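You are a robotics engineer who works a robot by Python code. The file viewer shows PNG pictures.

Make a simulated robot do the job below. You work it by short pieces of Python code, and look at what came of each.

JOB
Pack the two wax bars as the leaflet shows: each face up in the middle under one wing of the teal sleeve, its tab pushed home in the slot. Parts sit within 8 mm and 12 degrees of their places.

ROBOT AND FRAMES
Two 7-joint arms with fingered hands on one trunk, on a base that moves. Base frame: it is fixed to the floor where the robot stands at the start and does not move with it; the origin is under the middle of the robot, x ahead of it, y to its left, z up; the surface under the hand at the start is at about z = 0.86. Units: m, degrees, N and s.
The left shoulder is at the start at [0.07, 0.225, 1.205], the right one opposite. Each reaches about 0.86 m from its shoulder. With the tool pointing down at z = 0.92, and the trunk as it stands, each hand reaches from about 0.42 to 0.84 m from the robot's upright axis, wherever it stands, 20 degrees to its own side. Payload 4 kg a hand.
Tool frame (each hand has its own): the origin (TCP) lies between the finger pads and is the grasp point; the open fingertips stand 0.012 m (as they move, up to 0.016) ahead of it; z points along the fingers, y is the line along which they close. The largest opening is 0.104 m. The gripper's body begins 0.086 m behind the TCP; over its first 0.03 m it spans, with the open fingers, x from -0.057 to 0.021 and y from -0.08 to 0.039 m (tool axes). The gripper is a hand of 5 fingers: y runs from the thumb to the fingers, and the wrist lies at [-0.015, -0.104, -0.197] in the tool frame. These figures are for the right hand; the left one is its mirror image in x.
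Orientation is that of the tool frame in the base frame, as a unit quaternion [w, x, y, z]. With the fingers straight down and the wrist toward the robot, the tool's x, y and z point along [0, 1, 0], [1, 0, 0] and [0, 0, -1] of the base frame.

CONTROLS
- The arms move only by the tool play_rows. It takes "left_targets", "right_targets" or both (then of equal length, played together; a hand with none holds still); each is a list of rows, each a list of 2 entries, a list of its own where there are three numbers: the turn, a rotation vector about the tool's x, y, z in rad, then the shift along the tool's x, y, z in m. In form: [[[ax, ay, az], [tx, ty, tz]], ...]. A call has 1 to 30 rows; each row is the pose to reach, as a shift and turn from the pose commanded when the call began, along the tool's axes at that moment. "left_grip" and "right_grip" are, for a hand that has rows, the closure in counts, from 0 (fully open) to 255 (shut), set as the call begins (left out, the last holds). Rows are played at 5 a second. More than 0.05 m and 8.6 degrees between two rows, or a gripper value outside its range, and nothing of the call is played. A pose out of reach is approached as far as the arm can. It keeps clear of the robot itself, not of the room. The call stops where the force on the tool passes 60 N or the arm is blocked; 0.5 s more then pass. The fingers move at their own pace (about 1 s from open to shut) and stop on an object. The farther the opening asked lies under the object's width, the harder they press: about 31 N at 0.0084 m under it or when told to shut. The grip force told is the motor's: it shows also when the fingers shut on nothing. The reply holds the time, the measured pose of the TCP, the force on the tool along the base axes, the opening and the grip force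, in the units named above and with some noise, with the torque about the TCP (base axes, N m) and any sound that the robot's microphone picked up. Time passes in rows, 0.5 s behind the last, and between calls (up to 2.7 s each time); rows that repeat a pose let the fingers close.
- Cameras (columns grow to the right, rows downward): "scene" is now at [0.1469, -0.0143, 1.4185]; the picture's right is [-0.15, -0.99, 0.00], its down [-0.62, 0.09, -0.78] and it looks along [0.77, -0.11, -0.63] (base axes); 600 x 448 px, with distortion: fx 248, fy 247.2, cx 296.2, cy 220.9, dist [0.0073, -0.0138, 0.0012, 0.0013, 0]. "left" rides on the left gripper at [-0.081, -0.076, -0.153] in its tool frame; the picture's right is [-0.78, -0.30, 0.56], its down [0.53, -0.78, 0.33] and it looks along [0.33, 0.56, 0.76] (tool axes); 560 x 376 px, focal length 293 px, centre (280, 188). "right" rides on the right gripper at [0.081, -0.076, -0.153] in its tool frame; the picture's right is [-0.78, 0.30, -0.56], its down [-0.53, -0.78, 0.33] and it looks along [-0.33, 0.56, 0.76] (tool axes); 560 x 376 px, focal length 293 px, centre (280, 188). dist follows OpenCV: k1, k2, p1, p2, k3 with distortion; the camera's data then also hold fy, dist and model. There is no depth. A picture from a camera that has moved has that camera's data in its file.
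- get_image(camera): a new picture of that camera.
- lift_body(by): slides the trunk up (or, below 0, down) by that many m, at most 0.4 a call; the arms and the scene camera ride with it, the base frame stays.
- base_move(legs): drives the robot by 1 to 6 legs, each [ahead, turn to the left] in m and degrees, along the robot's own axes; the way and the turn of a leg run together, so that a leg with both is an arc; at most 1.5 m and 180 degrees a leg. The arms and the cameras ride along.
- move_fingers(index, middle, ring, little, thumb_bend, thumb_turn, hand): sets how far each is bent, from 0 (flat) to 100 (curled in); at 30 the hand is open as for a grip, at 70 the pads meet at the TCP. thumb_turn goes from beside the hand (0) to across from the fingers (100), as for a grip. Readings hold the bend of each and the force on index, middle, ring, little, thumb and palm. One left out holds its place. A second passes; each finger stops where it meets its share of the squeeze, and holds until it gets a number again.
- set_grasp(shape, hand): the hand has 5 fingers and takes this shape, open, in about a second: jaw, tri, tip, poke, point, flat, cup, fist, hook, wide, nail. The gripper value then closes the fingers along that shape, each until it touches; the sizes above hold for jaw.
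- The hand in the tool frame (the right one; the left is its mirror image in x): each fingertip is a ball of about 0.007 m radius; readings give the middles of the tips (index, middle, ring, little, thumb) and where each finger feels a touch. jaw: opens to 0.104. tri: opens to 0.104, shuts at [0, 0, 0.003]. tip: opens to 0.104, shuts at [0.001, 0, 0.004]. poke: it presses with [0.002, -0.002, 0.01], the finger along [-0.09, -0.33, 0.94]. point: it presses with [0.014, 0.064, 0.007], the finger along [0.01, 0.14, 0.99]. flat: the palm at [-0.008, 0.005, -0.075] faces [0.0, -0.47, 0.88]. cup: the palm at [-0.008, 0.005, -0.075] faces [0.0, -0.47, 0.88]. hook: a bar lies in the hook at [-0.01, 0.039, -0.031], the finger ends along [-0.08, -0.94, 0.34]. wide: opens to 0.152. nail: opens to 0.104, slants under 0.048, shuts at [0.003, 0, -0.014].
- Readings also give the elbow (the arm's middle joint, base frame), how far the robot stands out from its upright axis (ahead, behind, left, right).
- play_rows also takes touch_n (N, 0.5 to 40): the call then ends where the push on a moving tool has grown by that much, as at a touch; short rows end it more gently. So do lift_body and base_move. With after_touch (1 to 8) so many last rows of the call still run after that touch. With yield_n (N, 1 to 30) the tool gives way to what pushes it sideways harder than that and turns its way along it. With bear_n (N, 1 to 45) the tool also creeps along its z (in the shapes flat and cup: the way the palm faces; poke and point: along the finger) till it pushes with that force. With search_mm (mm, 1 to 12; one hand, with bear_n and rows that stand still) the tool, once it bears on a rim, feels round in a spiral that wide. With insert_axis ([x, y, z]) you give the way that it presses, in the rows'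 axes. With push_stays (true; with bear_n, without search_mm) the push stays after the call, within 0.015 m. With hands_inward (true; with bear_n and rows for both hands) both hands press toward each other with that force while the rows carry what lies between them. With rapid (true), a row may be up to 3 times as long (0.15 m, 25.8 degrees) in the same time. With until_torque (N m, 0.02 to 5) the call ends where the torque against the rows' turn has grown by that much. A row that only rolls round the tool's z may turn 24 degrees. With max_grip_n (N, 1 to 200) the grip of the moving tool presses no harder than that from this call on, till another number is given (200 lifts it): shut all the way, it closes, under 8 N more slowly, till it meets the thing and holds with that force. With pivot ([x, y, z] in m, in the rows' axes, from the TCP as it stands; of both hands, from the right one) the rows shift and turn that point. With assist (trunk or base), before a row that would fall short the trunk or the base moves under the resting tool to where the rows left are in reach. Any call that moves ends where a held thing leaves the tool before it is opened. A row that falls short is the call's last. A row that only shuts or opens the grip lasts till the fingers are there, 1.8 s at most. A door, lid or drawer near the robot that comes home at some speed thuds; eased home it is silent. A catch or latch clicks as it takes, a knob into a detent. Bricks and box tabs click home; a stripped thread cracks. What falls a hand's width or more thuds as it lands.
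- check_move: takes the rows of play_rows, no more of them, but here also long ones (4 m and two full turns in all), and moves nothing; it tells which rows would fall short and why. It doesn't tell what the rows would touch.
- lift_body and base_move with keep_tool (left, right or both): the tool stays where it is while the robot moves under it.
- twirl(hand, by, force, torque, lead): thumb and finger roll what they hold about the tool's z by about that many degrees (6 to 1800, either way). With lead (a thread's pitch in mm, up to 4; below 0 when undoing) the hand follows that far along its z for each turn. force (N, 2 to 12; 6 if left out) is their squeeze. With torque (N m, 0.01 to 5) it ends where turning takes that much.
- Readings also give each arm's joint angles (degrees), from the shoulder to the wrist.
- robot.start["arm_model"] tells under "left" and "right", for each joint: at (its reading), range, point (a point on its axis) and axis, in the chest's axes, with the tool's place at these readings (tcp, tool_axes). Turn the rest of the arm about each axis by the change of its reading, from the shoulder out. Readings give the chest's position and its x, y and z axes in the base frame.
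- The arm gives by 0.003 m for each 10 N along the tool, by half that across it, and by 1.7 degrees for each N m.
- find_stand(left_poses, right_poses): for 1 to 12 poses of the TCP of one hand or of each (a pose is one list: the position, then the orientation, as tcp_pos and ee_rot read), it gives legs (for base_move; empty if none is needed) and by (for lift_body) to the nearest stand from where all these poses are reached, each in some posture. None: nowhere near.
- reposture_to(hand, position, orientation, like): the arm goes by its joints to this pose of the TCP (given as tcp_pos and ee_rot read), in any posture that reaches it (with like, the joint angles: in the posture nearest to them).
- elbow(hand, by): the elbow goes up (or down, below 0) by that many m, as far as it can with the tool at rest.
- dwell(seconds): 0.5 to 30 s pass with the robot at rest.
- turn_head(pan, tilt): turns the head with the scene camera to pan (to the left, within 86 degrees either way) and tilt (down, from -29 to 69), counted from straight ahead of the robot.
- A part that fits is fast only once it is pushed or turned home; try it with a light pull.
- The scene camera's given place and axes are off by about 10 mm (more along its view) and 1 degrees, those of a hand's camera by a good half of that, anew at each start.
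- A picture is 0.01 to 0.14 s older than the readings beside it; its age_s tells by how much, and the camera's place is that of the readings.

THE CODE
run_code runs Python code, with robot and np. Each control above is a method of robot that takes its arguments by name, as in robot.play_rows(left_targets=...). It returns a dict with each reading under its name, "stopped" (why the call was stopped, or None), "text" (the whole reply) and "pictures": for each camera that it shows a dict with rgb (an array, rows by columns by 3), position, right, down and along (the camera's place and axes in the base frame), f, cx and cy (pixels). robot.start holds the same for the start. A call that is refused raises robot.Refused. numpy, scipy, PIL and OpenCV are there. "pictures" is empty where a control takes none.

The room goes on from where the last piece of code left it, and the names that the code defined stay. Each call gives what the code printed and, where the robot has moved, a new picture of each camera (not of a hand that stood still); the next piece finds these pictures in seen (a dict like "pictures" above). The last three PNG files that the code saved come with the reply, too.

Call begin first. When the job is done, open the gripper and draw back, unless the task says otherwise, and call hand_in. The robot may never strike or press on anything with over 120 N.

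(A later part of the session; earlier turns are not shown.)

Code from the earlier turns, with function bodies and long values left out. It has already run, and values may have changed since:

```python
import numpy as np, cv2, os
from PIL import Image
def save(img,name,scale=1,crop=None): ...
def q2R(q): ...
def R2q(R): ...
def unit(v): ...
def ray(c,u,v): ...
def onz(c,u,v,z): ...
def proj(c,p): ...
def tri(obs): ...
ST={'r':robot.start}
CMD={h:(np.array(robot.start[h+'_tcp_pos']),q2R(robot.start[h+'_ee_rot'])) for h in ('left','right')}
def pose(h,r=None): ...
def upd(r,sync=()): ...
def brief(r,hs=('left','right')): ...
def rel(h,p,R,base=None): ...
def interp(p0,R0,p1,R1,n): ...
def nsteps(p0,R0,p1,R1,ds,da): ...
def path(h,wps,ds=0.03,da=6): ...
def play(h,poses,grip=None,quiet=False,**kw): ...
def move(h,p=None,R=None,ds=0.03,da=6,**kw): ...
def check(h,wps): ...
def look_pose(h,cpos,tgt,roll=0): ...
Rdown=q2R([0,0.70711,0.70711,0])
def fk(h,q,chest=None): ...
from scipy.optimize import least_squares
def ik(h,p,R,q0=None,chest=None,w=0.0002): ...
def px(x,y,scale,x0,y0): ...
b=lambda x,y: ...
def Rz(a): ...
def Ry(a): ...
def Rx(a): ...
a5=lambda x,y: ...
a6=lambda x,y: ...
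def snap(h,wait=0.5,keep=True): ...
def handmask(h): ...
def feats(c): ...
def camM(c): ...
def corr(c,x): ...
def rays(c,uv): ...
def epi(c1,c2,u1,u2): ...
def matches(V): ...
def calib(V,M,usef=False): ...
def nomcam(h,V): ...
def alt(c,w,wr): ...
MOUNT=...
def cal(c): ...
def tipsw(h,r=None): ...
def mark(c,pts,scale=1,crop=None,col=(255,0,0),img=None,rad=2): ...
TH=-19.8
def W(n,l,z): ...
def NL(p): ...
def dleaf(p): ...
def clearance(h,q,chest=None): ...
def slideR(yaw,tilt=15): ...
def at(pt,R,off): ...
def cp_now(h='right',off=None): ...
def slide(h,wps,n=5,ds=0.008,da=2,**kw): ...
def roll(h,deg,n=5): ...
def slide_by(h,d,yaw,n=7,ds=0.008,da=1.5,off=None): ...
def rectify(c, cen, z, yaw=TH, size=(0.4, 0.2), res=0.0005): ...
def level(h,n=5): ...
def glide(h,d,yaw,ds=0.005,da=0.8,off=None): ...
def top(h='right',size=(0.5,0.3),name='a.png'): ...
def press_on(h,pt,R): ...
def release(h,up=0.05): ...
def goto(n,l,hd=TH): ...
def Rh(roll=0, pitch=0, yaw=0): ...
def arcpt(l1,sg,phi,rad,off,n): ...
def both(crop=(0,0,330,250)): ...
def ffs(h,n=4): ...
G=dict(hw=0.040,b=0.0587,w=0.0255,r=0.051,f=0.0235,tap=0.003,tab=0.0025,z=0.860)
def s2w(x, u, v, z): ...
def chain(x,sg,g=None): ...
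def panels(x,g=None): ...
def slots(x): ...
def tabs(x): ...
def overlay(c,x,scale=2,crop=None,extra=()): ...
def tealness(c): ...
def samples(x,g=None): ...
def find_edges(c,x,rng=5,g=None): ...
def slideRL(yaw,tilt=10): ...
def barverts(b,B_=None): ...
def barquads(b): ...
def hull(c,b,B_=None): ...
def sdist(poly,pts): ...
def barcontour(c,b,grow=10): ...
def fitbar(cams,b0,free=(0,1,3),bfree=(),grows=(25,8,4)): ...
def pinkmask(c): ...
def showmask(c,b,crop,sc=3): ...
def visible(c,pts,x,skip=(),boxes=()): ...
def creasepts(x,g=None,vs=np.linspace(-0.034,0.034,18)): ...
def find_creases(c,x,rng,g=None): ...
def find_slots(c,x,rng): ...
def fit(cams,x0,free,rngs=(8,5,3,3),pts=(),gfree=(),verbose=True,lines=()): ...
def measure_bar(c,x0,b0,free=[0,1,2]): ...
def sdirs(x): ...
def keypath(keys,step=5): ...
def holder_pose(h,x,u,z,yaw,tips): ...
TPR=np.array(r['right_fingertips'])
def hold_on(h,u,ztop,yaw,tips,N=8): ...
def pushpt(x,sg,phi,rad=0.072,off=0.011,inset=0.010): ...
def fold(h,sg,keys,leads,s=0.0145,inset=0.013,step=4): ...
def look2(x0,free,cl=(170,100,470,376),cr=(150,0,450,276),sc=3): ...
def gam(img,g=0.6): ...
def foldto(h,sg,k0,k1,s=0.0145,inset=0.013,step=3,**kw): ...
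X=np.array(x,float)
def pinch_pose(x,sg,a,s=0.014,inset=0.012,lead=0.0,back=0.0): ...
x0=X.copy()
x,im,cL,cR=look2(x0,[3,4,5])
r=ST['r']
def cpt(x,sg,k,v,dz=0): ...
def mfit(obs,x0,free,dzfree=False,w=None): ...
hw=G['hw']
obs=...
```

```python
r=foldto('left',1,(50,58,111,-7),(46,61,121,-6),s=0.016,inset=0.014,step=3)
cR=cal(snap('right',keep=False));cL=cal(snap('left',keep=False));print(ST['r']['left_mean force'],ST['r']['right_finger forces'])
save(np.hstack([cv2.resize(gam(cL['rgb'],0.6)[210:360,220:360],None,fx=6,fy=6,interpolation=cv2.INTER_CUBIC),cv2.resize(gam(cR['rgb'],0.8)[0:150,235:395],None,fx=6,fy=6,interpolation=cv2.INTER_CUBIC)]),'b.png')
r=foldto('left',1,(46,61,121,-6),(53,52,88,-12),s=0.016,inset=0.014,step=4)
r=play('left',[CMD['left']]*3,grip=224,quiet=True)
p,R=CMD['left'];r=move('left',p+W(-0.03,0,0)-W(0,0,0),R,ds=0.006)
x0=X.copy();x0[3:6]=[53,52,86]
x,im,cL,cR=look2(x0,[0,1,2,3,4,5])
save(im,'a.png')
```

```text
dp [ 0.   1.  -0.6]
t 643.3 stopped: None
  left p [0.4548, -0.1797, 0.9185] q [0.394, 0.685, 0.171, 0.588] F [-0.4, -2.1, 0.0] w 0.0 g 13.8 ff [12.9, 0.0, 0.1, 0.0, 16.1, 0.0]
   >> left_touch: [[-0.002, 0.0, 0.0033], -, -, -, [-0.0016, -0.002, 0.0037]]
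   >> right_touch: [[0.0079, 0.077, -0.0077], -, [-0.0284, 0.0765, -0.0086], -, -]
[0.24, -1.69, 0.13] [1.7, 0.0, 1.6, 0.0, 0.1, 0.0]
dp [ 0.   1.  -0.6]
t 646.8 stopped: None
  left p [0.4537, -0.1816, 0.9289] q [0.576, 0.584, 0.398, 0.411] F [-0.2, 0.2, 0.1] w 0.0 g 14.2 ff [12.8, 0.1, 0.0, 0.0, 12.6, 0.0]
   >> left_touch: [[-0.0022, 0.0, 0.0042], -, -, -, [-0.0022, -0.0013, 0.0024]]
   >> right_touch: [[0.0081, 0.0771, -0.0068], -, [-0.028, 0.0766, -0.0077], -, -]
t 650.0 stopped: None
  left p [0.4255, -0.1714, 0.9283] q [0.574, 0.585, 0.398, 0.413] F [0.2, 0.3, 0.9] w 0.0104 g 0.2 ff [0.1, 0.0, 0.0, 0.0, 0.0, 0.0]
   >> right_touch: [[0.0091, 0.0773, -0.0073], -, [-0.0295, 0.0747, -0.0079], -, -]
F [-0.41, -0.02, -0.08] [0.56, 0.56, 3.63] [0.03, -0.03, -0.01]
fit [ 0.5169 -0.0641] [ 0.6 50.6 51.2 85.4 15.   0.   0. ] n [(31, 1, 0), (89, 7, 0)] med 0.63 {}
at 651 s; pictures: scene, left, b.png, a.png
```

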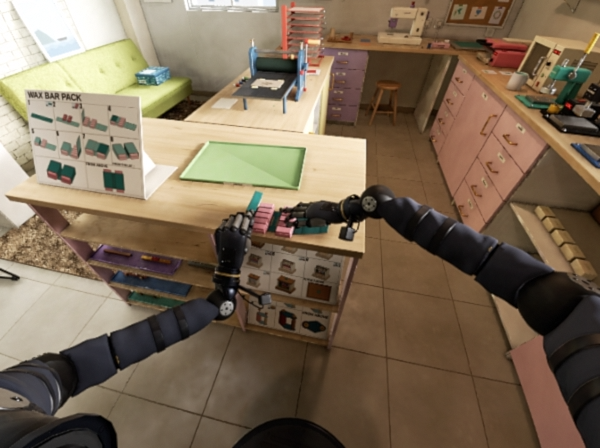

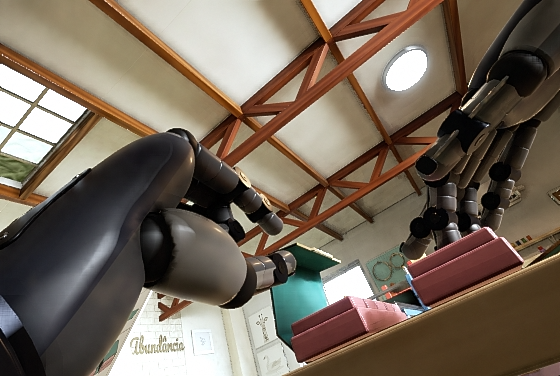

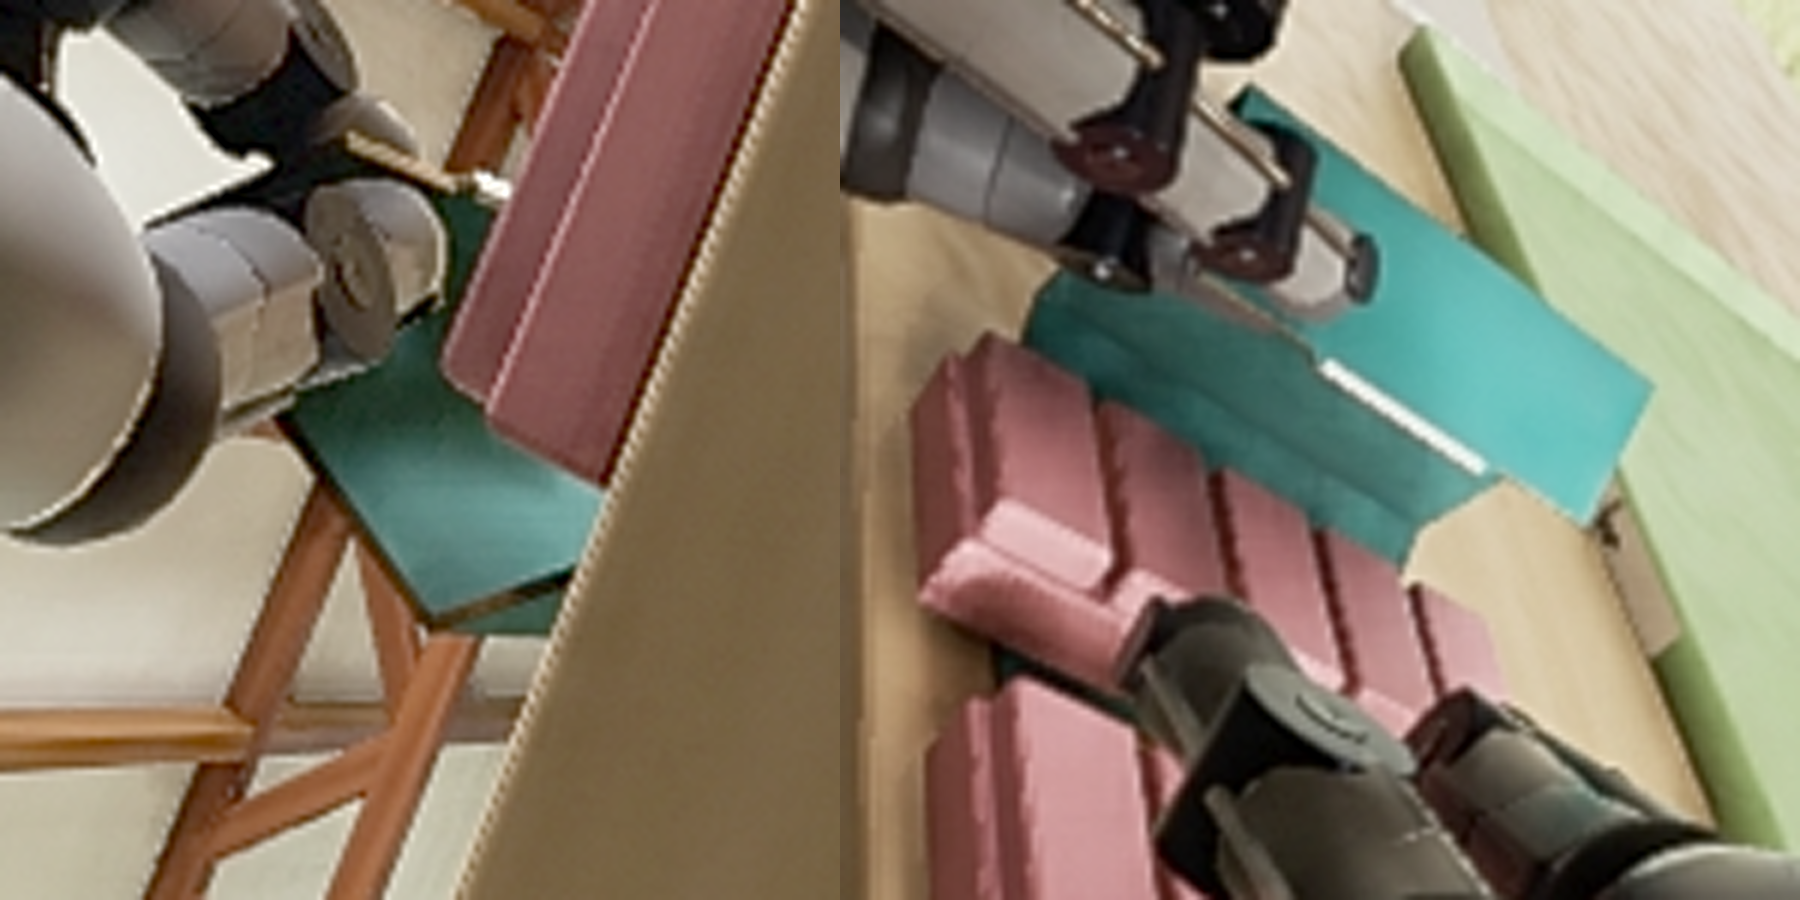

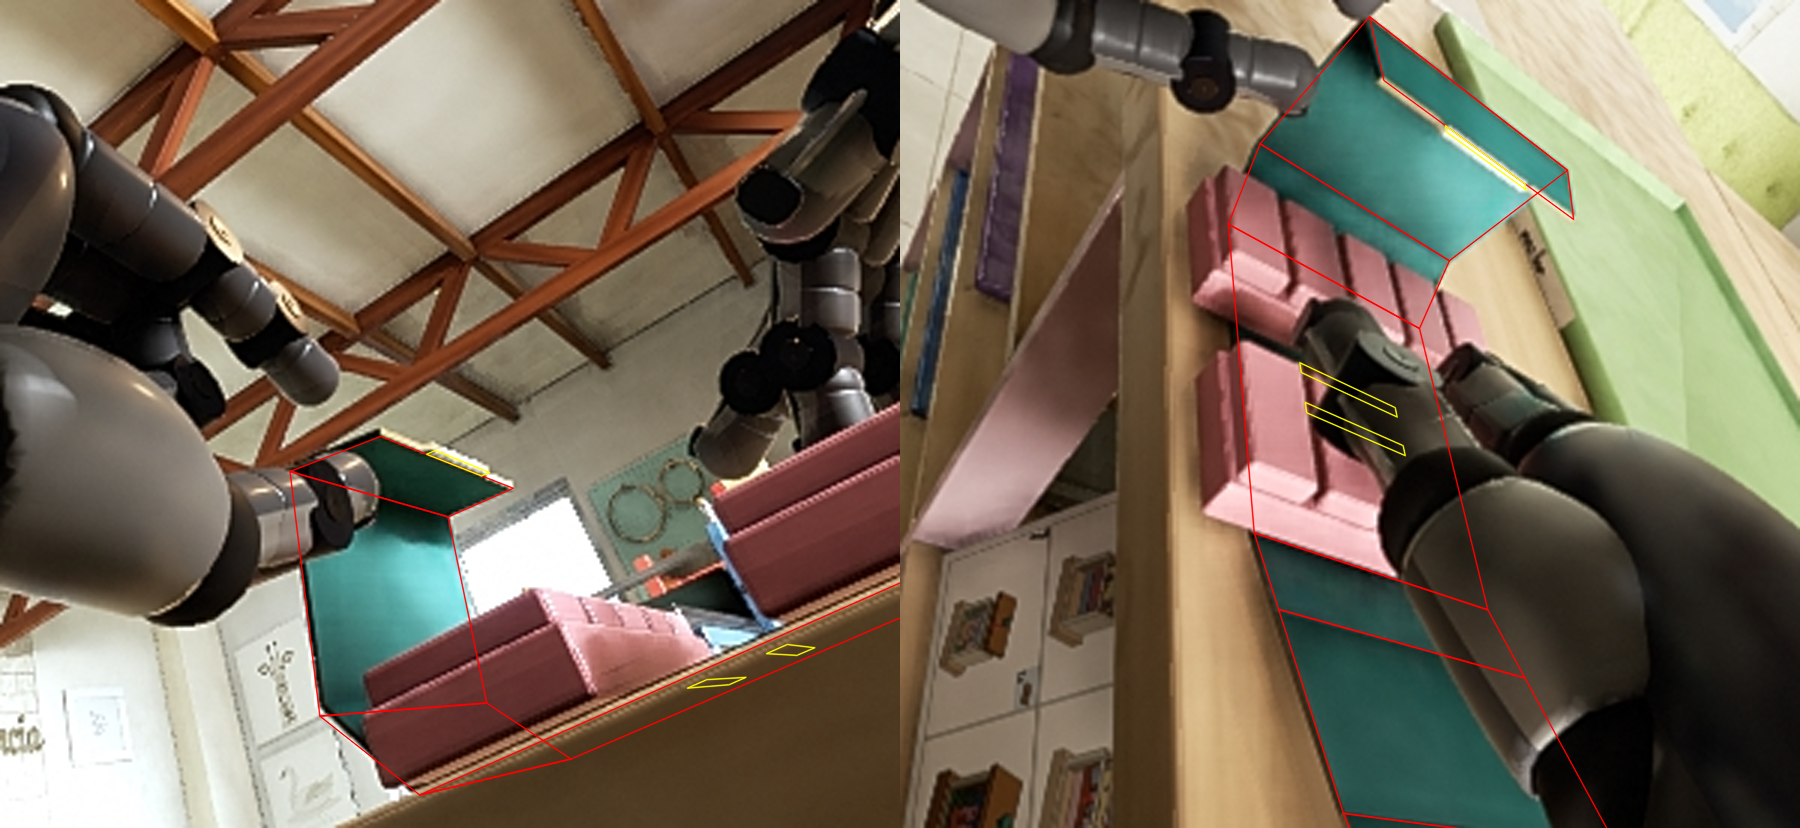

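```python
X=np.array(x,float)
r=ST['r']
for k in ['left_joint angles','right_joint angles','left_elbow','right_elbow','robot x, y, heading','stands out','chest position','right_fingertips','right_bend']: print(k,r[k])
print(TPR)
print([ (j['range']) for j in robot.start['arm_model']['left']['joints']] if 'joints' in robot.start['arm_model']['left'] else robot.start['arm_model']['left'])
print(MOUNT)
```

```text
left_joint angles [11.1, 39.7, -47.5, 95.3, 70.4, 64.2, -45.1]
right_joint angles [68.3, 17.7, -80.3, 72.8, 90.5, -42.8, -26.5]
left_elbow [0.0938, 0.1652, 0.9197]
right_elbow [0.0528, -0.6028, 1.0618]
robot x, y, heading [-0.1846, -0.1839, -20.5]
stands out [0.67, 0.27, 0.506, 0.38]
chest position [-0.1836, -0.1852, 1.1768]
right_fingertips [[0.0085, 0.0784, -0.012], [-0.0109, 0.1093, -0.0232], [-0.0284, 0.0764, -0.0137], [-0.0519, 0.0703, -0.0302], [0.0407, 0.0561, -0.0458]]
right_bend [18.0, 0.0, 18.0, 9.0, 33.0, 6.0]
[[ 0.0094  0.0833 -0.0108]
 [-0.0109  0.1093 -0.0232]
 [-0.0301  0.0845 -0.0121]
 [-0.0519  0.0703 -0.0302]
 [ 0.0402  0.0553 -0.0467]]
{'at': [57.11, 35.74, -25.47, 106.89, 42.27, -107.06, 31.83], 'range': [[-66.0, 170.0], [-23.0, 147.0], [-147.0, 147.0], [2.0, 144.0], [-164.0, 164.0], [-115.0, 115.0], [-172.0, 172.0]], 'point': [[0.0698, 0.155, 0.0001], [0.0698, 0.225, 0.0001], [0.1373, 0.2828, -0.0435], [0.3088, 0.4108, -0.1329], [0.3728, 0.37, -0.066], [0.4724, 0.2638, 0.0864], [0.5055, 0.2638, 0.0425]], 'axis': [[0.0, -1.0, 0.0], [0.5429, 0.0, 0.8398], [-0.6817, -0.584, 0.4407], [0.2094, -0.7329, -0.6474], [-0.4727, 0.5036, -0.7231], [-0.4207, -0.85, -0.317], [-0.6015, -0.0002, 0.7989]], 'slides': [False, False, False, False, False, False, False], 'tcp': [0.5768, 0.2488, -0.1108], 'tool_axes': [[-0.0007, 1.0, -0.0003], [1.0, 0.0007, -0.0004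], [-0.0004, -0.0003, -1.0]]}
{'right': (array([ 0.0824, -0.075 , -0.1523]), array([[-0.7698, -0.5401, -0.3402],
       [ 0.295 , -0.7736,  0.5608],
       [-0.5661,  0.3313,  0.7548]])), 'left': (array([-0.0847, -0.0775, -0.1485]), array([[-0.7765,  0.5305,  0.3399],
       [-0.2855, -0.7772,  0.5608],
       [ 0.5617,  0.3384,  0.755 ]]))}
at 651 s; pictures: none, as the robot has not moved
```

```python
release('right',up=0.08)
p,R=CMD['right'];r=move('right',p+W(-0.06,-0.05,0.06),R,ds=0.03)
p,R=CMD['left'];r=move('left',p+W(-0.05,0.0,0.0),R,ds=0.025,quiet=True)
p,R=CMD['left'];r=move('left',p+W(0,0.03,0.13),R,ds=0.03)
r=upd(robot.set_grasp(shape='flat',hand='left'));r=upd(robot.dwell(seconds=1.0))
print(r['left_bend'],np.round(r['left_fingertips'],4),r['left_joint angles'],r['right_joint angles'],r['chest position'])
```

```text
t 656.5 stopped: None
  right p [0.3219, -0.3549, 0.9977] q [0.013, 0.337, 0.937, 0.087] F [-0.1, 0.1, -0.2] w 0.0393 g 0.1 ff [0.0, 0.0, 0.0, 0.0, 0.0, 0.0]
t 658.8 stopped: None
  left p [0.3868, -0.1301, 1.0581] q [0.574, 0.585, 0.398, 0.412] F [0.0, -0.2, -1.2] w 0.0104 g 0.1 ff [0.1, 0.1, 0.0, 0.1, 0.1, 0.0]
[1.0, 0.0, 0.0, 0.0, 70.0, 0.0] [[-0.0111  0.0961 -0.0249]
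 [ 0.0109  0.1055 -0.0187]
 [ 0.033   0.0985 -0.024 ]
 [ 0.0546  0.0743 -0.0362]
 [-0.0394  0.0569 -0.0469]] [3.9, 55.2, -36.6, 124.2, 87.8, 59.0, -61.1] [79.7, 32.1, -76.8, 97.6, 91.0, -52.5, -9.0] [-0.1832, -0.1854, 1.1766]
at 661 s; pictures: scene, right, left
```

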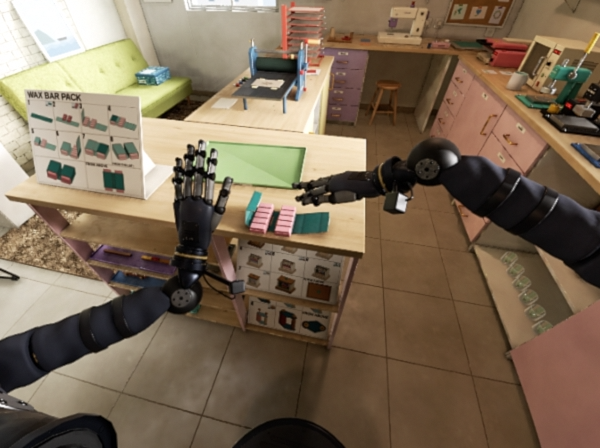

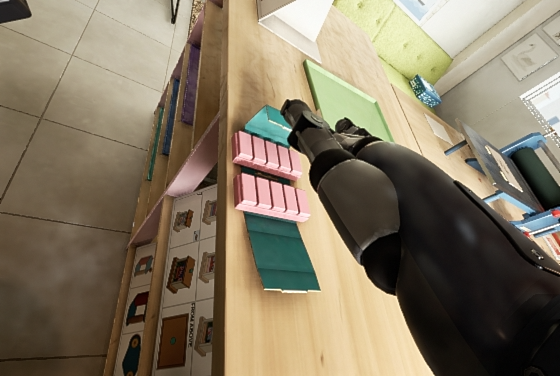

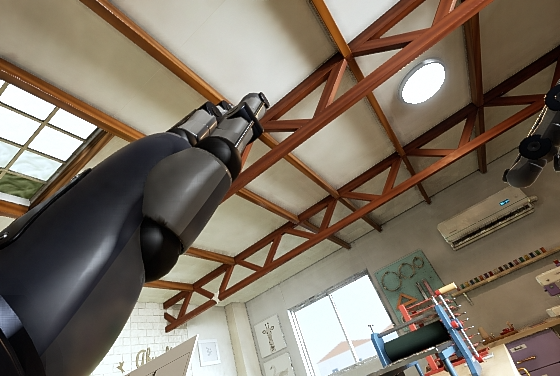

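```python
TPL0=np.array(r['left_fingertips'])
FD=np.array([0,0.88,0.47]);FD/=np.linalg.norm(FD);FN=np.array([0,-FD[2],FD[1]])
def press_R(x,sg,slope=12,yaw=90): return Rz(TH+x[2]-sg*yaw)@Ry(-(28.1-slope))@Rdown
def press_pose(x,sg,uz,tips,slope=12,yaw=90,over=0.007,v=0.0):
    cp=tips[1]-over*FD+0.007*FN
    return at(s2w(x,sg*uz[0],v,G['z']+uz[1]),press_R(x,sg,slope,yaw),cp)
def C3(a1,a2):
    xx=X.copy();xx[3:6]=[a1,a2,90];return chain(xx,1)[2]
def cam_pose(h,campos,R): return campos-R@MOUNT[h][0],R
def fakecam(h,p,R):
    c={'h':h,'tp':p,'tR':R,'f':293.,'rgb':None};c.update({k:v for k,v in seen[h].items() if k not in c});return cal(c)
for ln in (0.06,0.10,0.14):
  for nn in (-0.11,-0.06):
    chest=(W(nn,ln,1.176),Rz(TH))
    out=[]
    for uz in (C3(51,51),C3(85,94)):
        p,R=press_pose(X,1,uz,TPL0)
        q,e,ea,pts=ik('left',p,R,q0=[68,18,-80,73,90,-43,-26],chest=chest);out.append((np.round(q),round(e,4),round(ea,1),round(clearance('left',q,chest),3),np.round(NL(pts[3]),2),np.round(NL(pts[5]),2)))
    print(ln,nn,*out,sep='\n   ')
chest=(W(-0.11,0.10,1.176),Rz(TH))
for roll,pitch,yaw in ((0,30,0),(0,35,0),(-15,30,0),(15,30,0),(15,35,-10),(0,30,-15)):
    R=Rh(roll,pitch,yaw);p,R=cam_pose('right',s2w(X,-0.004,-0.125,G['z']+0.06),R)
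    c=fakecam('right',p,R);q,e,ea,pts=ik('right',p,R,q0=[0,20,-20,110,100,55,-30],chest=chest)
    print(roll,pitch,yaw,'tcp',np.round(NL(p)-[X[0],X[1],G['z']],3),'px',np.round(proj(c,s2w(X,0.008,0,G['z']))[0]),np.round(proj(c,s2w(X,0.026,0,G['z']+0.057))[0]),np.round(q),round(e,4),np.round(NL(pts[3]),2))
```

```text
0.06
   -0.11
   (array([ 65.,  22., -65.,  60., 110., -65., -68.]), np.float64(0.0), np.float64(0.0), np.float64(0.157), array([0.25, 0.39, 1.05]), array([0.52, 0.24, 1.05]))
   (array([ 63.,  14., -66.,  53., 108., -61., -71.]), np.float64(0.0), np.float64(0.0), np.float64(0.19), array([0.25, 0.35, 1.03]), array([0.52, 0.19, 1.01]))
0.06
   -0.06
   (array([ 62.,  30., -67.,  77., 109., -59., -60.]), np.float64(0.0), np.float64(0.0), np.float64(0.157), array([0.27, 0.44, 1.05]), array([0.52, 0.24, 1.05]))
   (array([ 60.,  22., -70.,  71., 106., -54., -61.]), np.float64(0.0), np.float64(0.0), np.float64(0.18), array([0.28, 0.39, 1.03]), array([0.52, 0.19, 1.01]))
0.1
   -0.11
   (array([ 66.,  18., -66.,  59., 109., -63., -65.]), np.float64(0.0), np.float64(0.0), np.float64(0.157), array([0.25, 0.41, 1.05]), array([0.52, 0.24, 1.05]))
   (array([ 64.,   9., -67.,  49., 107., -59., -69.]), np.float64(0.0), np.float64(0.0), np.float64(0.188), array([0.26, 0.36, 1.04]), array([0.52, 0.19, 1.01]))
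0.1
   -0.06
   (array([ 63.,  26., -69.,  76., 107., -57., -56.]), np.float64(0.0), np.float64(0.0), np.float64(0.156), array([0.29, 0.45, 1.05]), array([0.52, 0.24, 1.05]))
   (array([ 61.,  17., -71.,  68., 104., -52., -58.]), np.float64(0.0), np.float64(0.0), np.float64(0.176), array([0.29, 0.4 , 1.03]), array([0.52, 0.19, 1.01]))
0.14
   -0.11
   (array([ 67.,  13., -67.,  56., 107., -61., -64.]), np.float64(0.0), np.float64(0.0), np.float64(0.157), array([0.26, 0.42, 1.05]), array([0.52, 0.24, 1.05]))
   (array([ 65.,   2., -67.,  43., 106., -58., -69.]), np.float64(0.0), np.float64(0.0), np.float64(0.188), array([0.26, 0.36, 1.04]), array([0.52, 0.19, 1.01]))
0.14
   -0.06
   (array([ 64.,  20., -70.,  73., 105., -55., -54.]), np.float64(0.0), np.float64(0.0), np.float64(0.154), array([0.3 , 0.46, 1.05]), array([0.52, 0.24, 1.05]))
   (array([ 62.,  11., -72.,  64., 102., -51., -57.]), np.float64(0.0), np.float64(0.0), np.float64(0.174), array([0.3 , 0.41, 1.03]), array([0.52, 0.19, 1.01]))
0 30 0 tcp [ 0.044 -0.088  0.049] px [ 43. 272.] [ 89. 113.] [ 22.  39. -39.  96. 120.  34. -78.] 0.0 [ 0.07 -0.32  0.94]
0 35 0 tcp [ 0.043 -0.088  0.034] px [ 66. 242.] [107.  89.] [ 25.  42. -44.  96. 130.  36. -83.] 0.0 [ 0.08 -0.34  0.95]
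-15 30 0 tcp [ 0.054 -0.065  0.065] px [ 58. 268.] [141. 130.] [ 30.  44. -48.  96. 123.  29. -86.] 0.0 [ 0.09 -0.34  0.97]
15 30 0 tcp [ 0.032 -0.104  0.028] px [ 28. 279.] [ 25. 105.] [ 16.  34. -33.  95. 118.  39. -70.] 0.0 [ 0.05 -0.3   0.91]
15 35 -10 tcp [ 0.01  -0.13   0.015] px [-42. 235.] [-68.  31.] [ 13.  33. -32.  99. 126.  51. -80.] 0.0 [ 0.04 -0.3   0.91]
0 30 -15 tcp [ 0.017 -0.129  0.049] px [-79. 234.] [-31.  38.] [ 16.  36. -34. 101. 122.  48. -88.] 0.0 [ 0.05 -0.31  0.92]
at 661 s; pictures: none, as the robot has not moved
```

```python
r=upd(robot.set_grasp(shape='tip',hand='right'))
r=play('right',[CMD['right']]*5,grip=250,max_grip_n=200,quiet=True)
p,R=CMD['left'];r=move('left',p+W(-0.04,0,0),R,quiet=True)
p,R=CMD['right'];r=move('right',p+W(-0.04,-0.04,0.04),R,quiet=True)
print(ST['r']['stands out'])
def goto_back(n,l,hd=TH):
    x,y,h=ST['r']['robot x, y, heading'];t=W(n,l,0);d=t[:2]-[x,y];dist=-np.linalg.norm(d)
    wrap=lambda a:(a+180)%360-180
    a=wrap(np.degrees(np.arctan2(d[1],d[0]))+180)
    legs=[[0,wrap(a-h)],[dist,0],[0,wrap(hd-a)]];print(legs)
    r=upd(robot.base_move(legs=[[float(a),float(b)] for a,b in legs]),sync=('left','right'));brief(r);print(r['robot x, y, heading'],NL(r['robot x, y, heading']));return r
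r=goto_back(-0.09,0.09)
r=upd(robot.turn_head(pan=-12,tilt=45))
```

```text
[0.558, 0.27, 0.583, 0.498]
[[0, np.float64(-93.05953687356913)], [np.float64(-0.326261099846399), 0], [0, np.float64(93.75953687356912)]]
t 678.1 stopped: None
  left p [0.4808, 0.1945, 1.0578] q [0.57, 0.581, 0.404, 0.418] F [0.8, 0.4, 0.3] w 0.0961 g 0.1 ff [0.0, 0.0, 0.0, 0.1, 0.0, 0.0]
  right p [0.4093, -0.0695, 1.0406] q [0.011, 0.325, 0.942, 0.085] F [0.6, -0.9, 0.5] w 0.0017 g 0.0 ff [0.1, 0.0, 0.0, 0.0, 0.0, 0.0]
[-0.0502, 0.1111, -19.2] [ -0.0849   0.0875 -19.2   ]
at 679 s; pictures: scene, right, left
```

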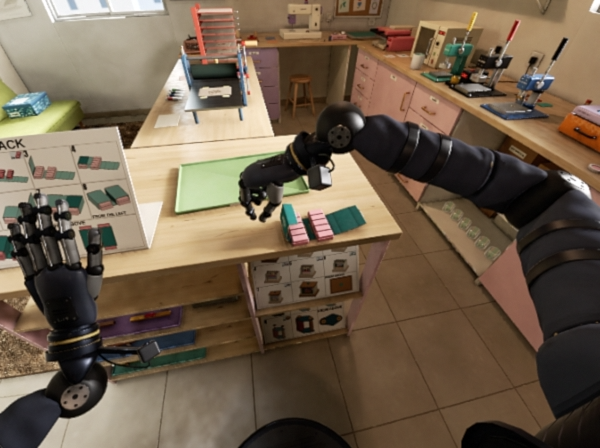

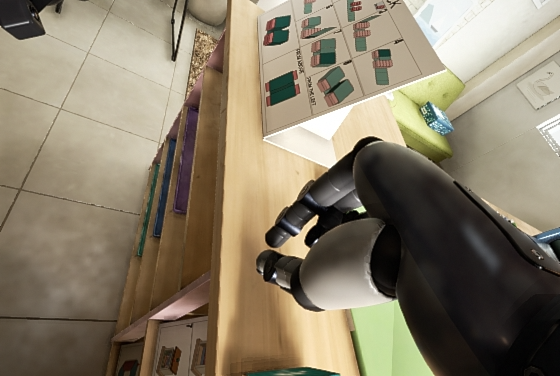

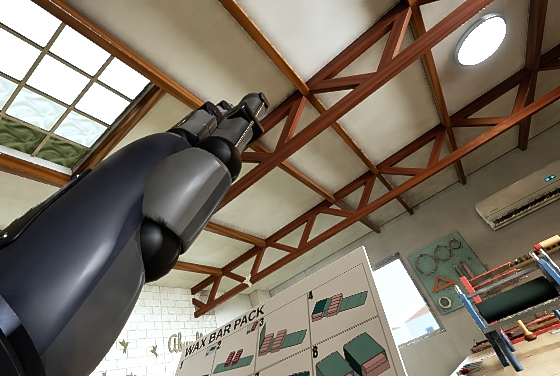

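```python
def jpath_info(h,q1,n=12):
    q0=np.array(ST['r'][h+'_joint angles']);o='left' if h=='right' else 'right';po=pose(o)[0];rows=[]
    for t in np.linspace(0,1,n):
        q=q0+(q1-q0)*t;p,R,pts=fk(h,q);tip=p+R@np.array([0,0.105,-0.02]);cam=p+R@MOUNT[h][0]
        rows.append(np.r_[NL(p),NL(tip),NL(cam)[2],clearance(h,q),np.linalg.norm(p-po)])
    print(np.round(np.array(rows),2))
for roll,pitch,yaw in ((-15,35,10),(-15,30,15),(-25,30,10)):
    R=Rh(roll,pitch,yaw);p,R=cam_pose('right',s2w(X,-0.004,-0.135,G['z']+0.065),R)
    c=fakecam('right',p,R);q,e,ea,pts=ik('right',p,R,q0=[22,40,-40,100,120,34,-78])
    print(roll,pitch,yaw,'tcp',np.round(NL(p)-[X[0],X[1],G['z']],3),'px',np.round(proj(c,s2w(X,0.008,0,G['z']))[0]),np.round(proj(c,s2w(X,0.026,0,G['z']+0.057))[0]),np.round(q),round(e,4),np.round(NL(pts[3]),2))
RC=Rh(-15,33,12);PC,_=cam_pose('right',s2w(X,-0.004,-0.135,G['z']+0.065),RC)
ph=PC+W(-0.12,-0.06,0.12)
qR,e,ea,pts=ik('right',ph,RC,q0=[22,40,-40,100,120,34,-78]);print(np.round(qR),e,ea);jpath_info('right',qR)
pL,RL=press_pose(X,1,C3(51,51),TPL0);phL=pL+W(-0.12,0.0,0.10)
qL,e,ea,pts=ik('left',phL,RL,q0=[63,26,-69,76,107,-57,-56]);print(np.round(qL),e,ea,ST['r']['left_joint angles']);jpath_info('left',qL)
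```

```text
-15 35 10 tcp [ 0.051 -0.034  0.054] px [131. 282.] [199. 164.] [ 31.  48. -52. 100. 131.  23. -89.] 0.0 [ 0.12 -0.37  0.98]
-15 30 15 tcp [ 0.053 -0.017  0.07 ] px [126. 327.] [198. 202.] [ 27.  44. -43.  98. 112.  14. -77.] 0.0 [ 0.11 -0.35  0.96]
-25 30 10 tcp [ 0.053 -0.016  0.078] px [105. 315.] [197. 199.] [ 33.  47. -52. 100. 122.  18. -90.] 0.0 [ 0.13 -0.37  0.99]
[ 21.  79. -41. 132. 141.  30. -82.] 5.807934980495636e-06 0.0032884410101827652
[[ 0.41  0.07  1.04  0.44  0.17  1.08  1.18  0.35  0.27]
 [ 0.4   0.08  1.04  0.43  0.17  1.09  1.17  0.35  0.27]
 [ 0.4   0.08  1.05  0.42  0.16  1.11  1.15  0.35  0.27]
 [ 0.4   0.07  1.05  0.42  0.14  1.13  1.14  0.36  0.28]
 [ 0.41  0.06  1.06  0.43  0.12  1.15  1.12  0.37  0.29]
 [ 0.41  0.04  1.07  0.44  0.09  1.16  1.11  0.38  0.31]
 [ 0.42  0.02  1.07  0.45  0.06  1.17  1.1   0.4   0.33]
 [ 0.43 -0.01  1.07  0.45  0.02  1.17  1.09  0.42  0.36]
 [ 0.44 -0.04  1.07  0.46 -0.01  1.17  1.08  0.44  0.39]
 [ 0.45 -0.08  1.06  0.47 -0.05  1.16  1.07  0.47  0.43]
 [ 0.45 -0.11  1.05  0.48 -0.08  1.15  1.06  0.51  0.46]
 [ 0.45 -0.15  1.04  0.48 -0.12  1.14  1.05  0.54  0.5 ]]
[ 69.  37. -68. 105. 102. -56. -33.] 4.871543235763683e-06 0.0022828207988112065 [-2.7, 59.9, -36.9, 130.2, 85.9, 64.6, -61.9]
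[[ 0.39  0.35  1.06  0.37  0.34  1.16  0.98  0.22  0.28]
 [ 0.41  0.31  1.05  0.4   0.3   1.16  0.98  0.2   0.23]
 [ 0.43  0.26  1.04  0.42  0.26  1.15  0.98  0.2   0.19]
 [ 0.44  0.22  1.03  0.44  0.21  1.14  0.98  0.21  0.15]
 [ 0.44  0.18  1.03  0.45  0.16  1.13  0.99  0.23  0.12]
 [ 0.44  0.15  1.02  0.45  0.12  1.12  1.    0.24  0.08]
 [ 0.44  0.12  1.01  0.45  0.08  1.11  1.01  0.25  0.06]
 [ 0.43  0.09  1.    0.44  0.04  1.1   1.02  0.25  0.05]
 [ 0.42  0.08  1.    0.43  0.02  1.08  1.04  0.26  0.05]
 [ 0.41  0.07  0.99  0.41 -0.    1.07  1.06  0.26  0.05]
 [ 0.39  0.08  0.99  0.4  -0.01  1.05  1.08  0.27  0.05]
 [ 0.38  0.09  0.99  0.39 -0.01  1.04  1.11  0.28  0.06]]
at 679 s; pictures: none, as the robot has not moved
```

```python
def repost(h,p,R,like):
    r=upd(robot.reposture_to(hand=h,position=[float(a) for a in p],orientation=[float(a) for a in R2q(R)],like=[float(a) for a in like]));CMD[h]=(p,R);brief(r,(h,));print(r[h+'_joint angles']);return r
RC=Rh(-15,33,5);PC,_=cam_pose('right',s2w(X,-0.006,-0.135,G['z']+0.065),RC)
ph=PC+W(-0.10,-0.06,0.10)
qR,e,ea,pts=ik('right',ph,RC,q0=[22,40,-40,100,120,34,-78])
r=repost('right',ph,RC,qR)
r=repost('left',phL,RL,qL)
r=move('right',PC+W(-0.02,0,0.03),RC,ds=0.025)
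r=move('left',pL+W(0,0.0,0.035),RL,ds=0.025)
print(r['left_joint angles'],r['right_joint angles'])
cR=cal(snap('right',keep=False));cL=cal(snap('left',keep=False))
save(np.hstack([overlay(cL,X,1.6),overlay(cR,X,1.6)]),'a.png')
```

```text
t 682.1 stopped: None
  right p [0.3761, -0.3237, 1.0214] q [0.414, 0.619, 0.623, 0.24] F [0.3, -0.3, -0.1] w 0.002 g 0.1 ff [0.0, 0.0, 0.0, 0.0, 0.0, 0.0]
[21.4, 77.0, -43.4, 129.1, 139.6, 36.0, -83.7]
t 686.1 stopped: None
  left p [0.3906, -0.047, 0.9889] q [0.138, 0.976, -0.166, -0.023] F [0.4, 0.3, -0.9] w 0.0961 g 0.1 ff [0.1, 0.0, 0.0, 0.0, 0.1, 0.1]
[66.7, 36.6, -64.7, 105.0, 100.3, -58.0, -31.9]
t 687.7 stopped: None
  right p [0.4729, -0.294, 0.9518] q [0.415, 0.619, 0.622, 0.24] F [0.7, 0.0, -0.3] w 0.002 g 0.1 ff [0.0, 0.0, 0.0, 0.1, 0.0, 0.1]
t 689.3 stopped: None
  left p [0.5042, -0.089, 0.9237] q [0.136, 0.976, -0.166, -0.024] F [-1.1, 0.3, 0.1] w 0.0961 g 0.0 ff [0.1, 0.1, 0.0, 0.1, 0.1, 0.0]
[65.4, 22.4, -63.3, 69.7, 105.7, -63.8, -57.5] [28.6, 52.4, -49.5, 109.9, 136.4, 31.5, -94.9]
at 690 s; pictures: scene, right, left, a.png
```

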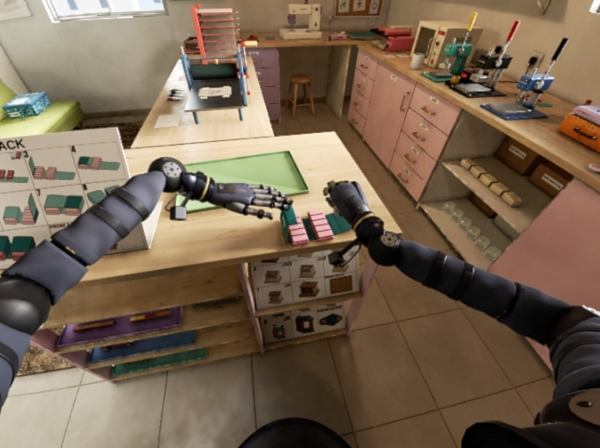

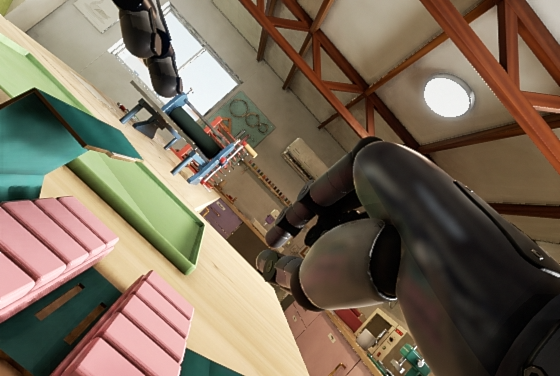

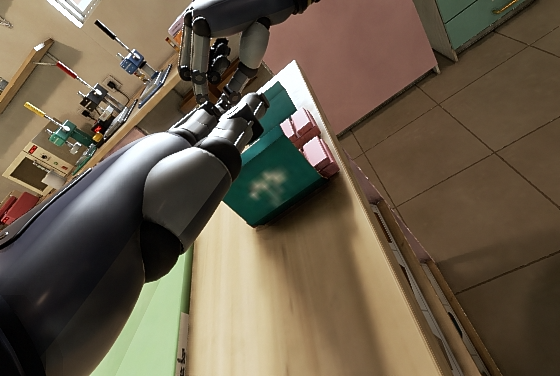

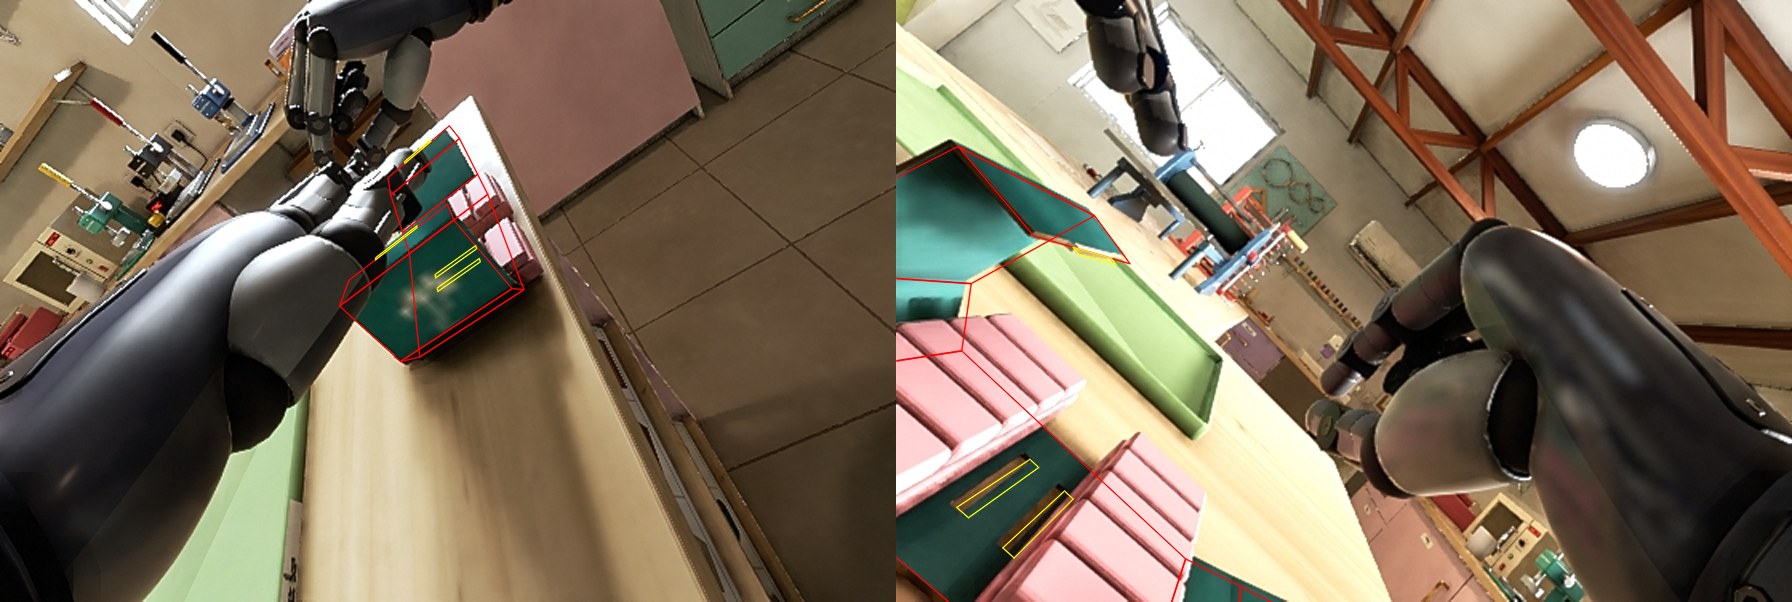

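```python
RC=Rh(-15,42,10);PC,_=cam_pose('right',s2w(X,-0.006,-0.152,G['z']+0.095),RC);print(NL(PC)-[X[0],X[1],G['z']])
r=move('right',PC,RC,ds=0.01,da=3)
cR=cal(snap('right',keep=False));cL=cal(snap('left',keep=False))
x=fit([cL,cR],X,[0,1,2,3,4,5],rngs=(10,7,5,3))
x2=fit([cR],X,[0,1,2,3,4,5],rngs=(10,7,5,3))
def upright(c,img,scale=1,crop=None):
    # rotate a picture so that the table's vertical is about upright
    up=np.array([0,0,1.]);a=np.degrees(np.arctan2(up@c['right'],-up@c['down']))
    return np.array(Image.fromarray(img).rotate(a,resample=Image.BICUBIC,expand=False))
save(np.hstack([overlay(cL,x,3,(170,20,400,296)),overlay(cR,x,3,(0,60,300,336))]),'a.png')
```

```text
[ 0.0318 -0.0363  0.0628]
t 691.6 stopped: None
  right p [0.4798, -0.281, 0.9223] q [0.344, 0.615, 0.674, 0.221] F [-0.5, 0.3, 0.0] w 0.002 g 0.1 ff [0.0, 0.1, 0.0, 0.1, 0.0, 0.1]
fit [ 0.5175 -0.0622] [ 2.4 55.8 46.5 81.7 15.   0.   0. ] n [(53, 6, 0), (66, 4, 1)] med 0.56 {}
fit [ 0.5182 -0.062 ] [ 2.3 56.  46.4 81.7 15.   0.   0. ] n [(68, 4, 1)] med 0.3 {}
at 693 s; pictures: scene, right, a.png
```

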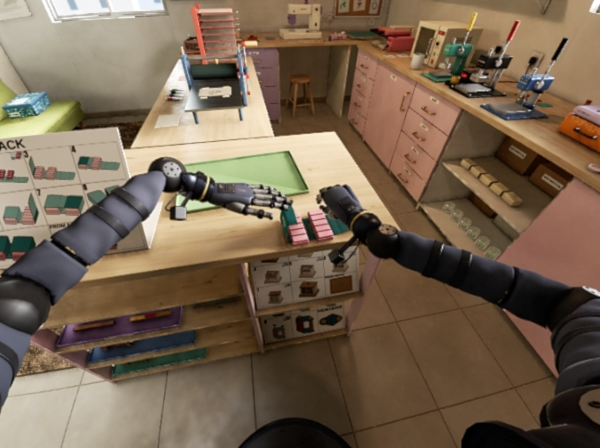

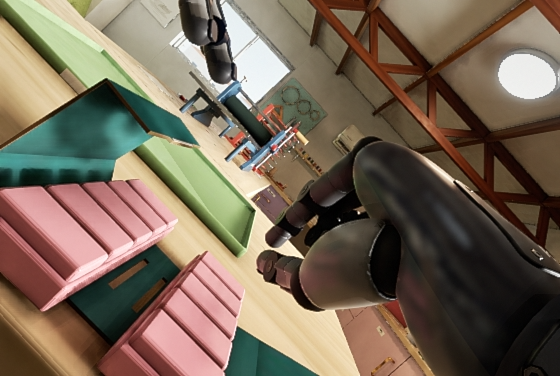

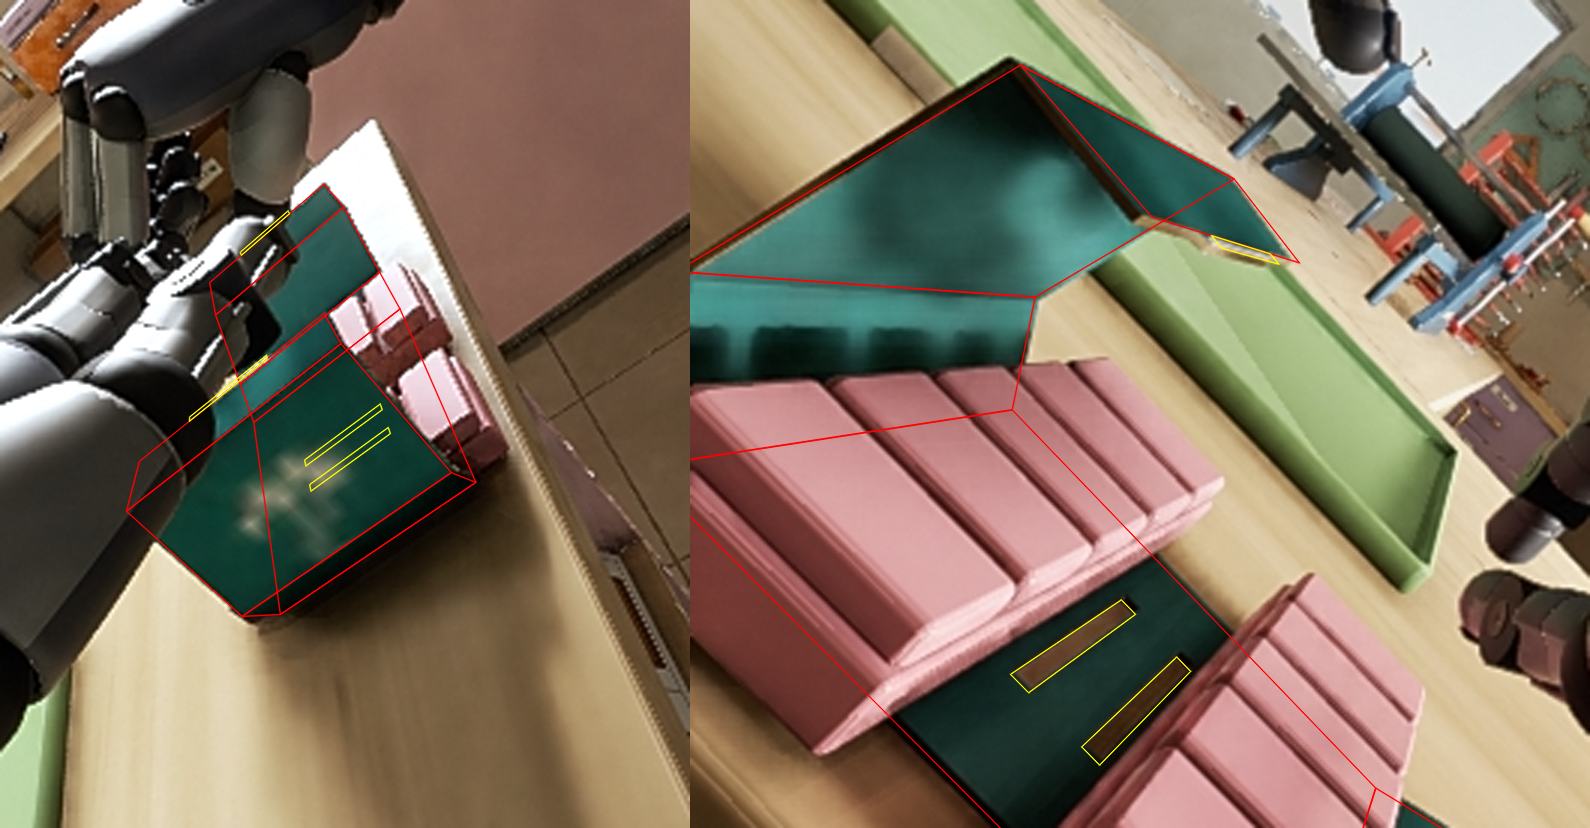

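```python
X=np.array(x,float);X[:2]=[0.5178,-0.0621]
def natpath(a10,a20,a2s,dy=28):
    out=[]
    for a2 in a2s:
        M2=min(a2-a20,dy);a1=a10
        for _ in range(50):
            xx=X.copy();xx[3:6]=[a1,a2,90];c=chain(xx,1);a1=0.5*a1+0.5*(a10+M2*(c[0,0]-c[2,0])/(c[1,0]-c[2,0]))
        out.append((a1,a2))
    return np.array(out)
NP=natpath(56,46.5,np.arange(46.5,96,3))
for a in NP:
    xx=X.copy();xx[3:6]=[*a,84];c=chain(xx,1);print(np.round(a,1),np.round(c[2]*1000,1),np.round(c[4]*1000,1))
c0=C3(56,46.5)
r=move('left',*press_pose(X,1,c0+[0,0.008],TPL0,over=0.006),ds=0.01)
for dz in np.arange(0.006,-0.0051,-0.001):
    r=play('left',[press_pose(X,1,c0+[0,dz],TPL0,over=0.006)],quiet=True);print(round(dz,4),r['left_finger forces'],r.get('left_touch'))
    if max(r['left_finger forces'][:4])>0.25: break
cR=cal(snap('right',keep=False));save(overlay(cR,X,3,(0,30,300,336)),'a.png')
```

```text
[56.  46.5] [61.9 70.9] [36.1 68. ]
[55.8 49.5] [59.6 70.3] [33.9 66.1]
[57.2 52.5] [55.4 69.5] [30.1 63.3]
[59.6 55.5] [49.9 68.2] [25.3 59.6]
[62.7 58.5] [44.  66.3] [20.5 55.2]
[66.  61.5] [38.  63.8] [15.9 50.2]
[69.4 64.5] [32.3 60.6] [11.8 44.6]
[73.  67.5] [26.8 56.8] [ 8.2 38.6]
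[76.7 70.5] [21.7 52.4] [ 5.4 32.2]
[80.5 73.5] [17.  47.5] [ 3.3 25.4]
[81.9 76.5] [14.9 44. ] [ 2.8 21. ]
[81.9 79.5] [13.9 41.5] [ 3.1 17.8]
[82.  82.5] [13.1 38.9] [ 3.6 14.7]
[82.  85.5] [12.5 36.3] [ 4.2 11.6]
[82.  88.5] [11.9 33.6] [5.  8.6]
[82.1 91.5] [11.5 31. ] [5.9 5.6]
[82.1 94.5] [11.3 28.3] [7.  2.7]
t 693.6 stopped: None
  left p [0.4999, -0.0871, 0.8977] q [0.136, 0.979, -0.153, -0.022] F [0.2, -0.3, 0.3] w 0.0961 g 0.0 ff [0.0, 0.0, 0.0, 0.1, 0.0, 0.0]
0.006 [0.1, 0.0, 0.0, 0.1, 0.1, 0.0] None
0.005 [0.0, 0.0, 0.0, 0.0, 0.1, 0.0] None
0.004 [0.0, 0.0, 0.1, 0.0, 0.0, 0.0] None
0.003 [0.1, 0.1, 0.0, 0.1, 0.0, 0.0] None
0.002 [0.0, 0.0, 0.0, 0.1, 0.1, 0.0] None
0.001 [0.0, 0.2, 0.0, 0.0, 0.0, 0.0] [None, [0.0104, 0.1036, -0.0134], None, None, None]
0.0 [0.0, 0.3, 0.0, 0.0, 0.0, 0.0] None
at 697 s; pictures: scene, left, a.png
```

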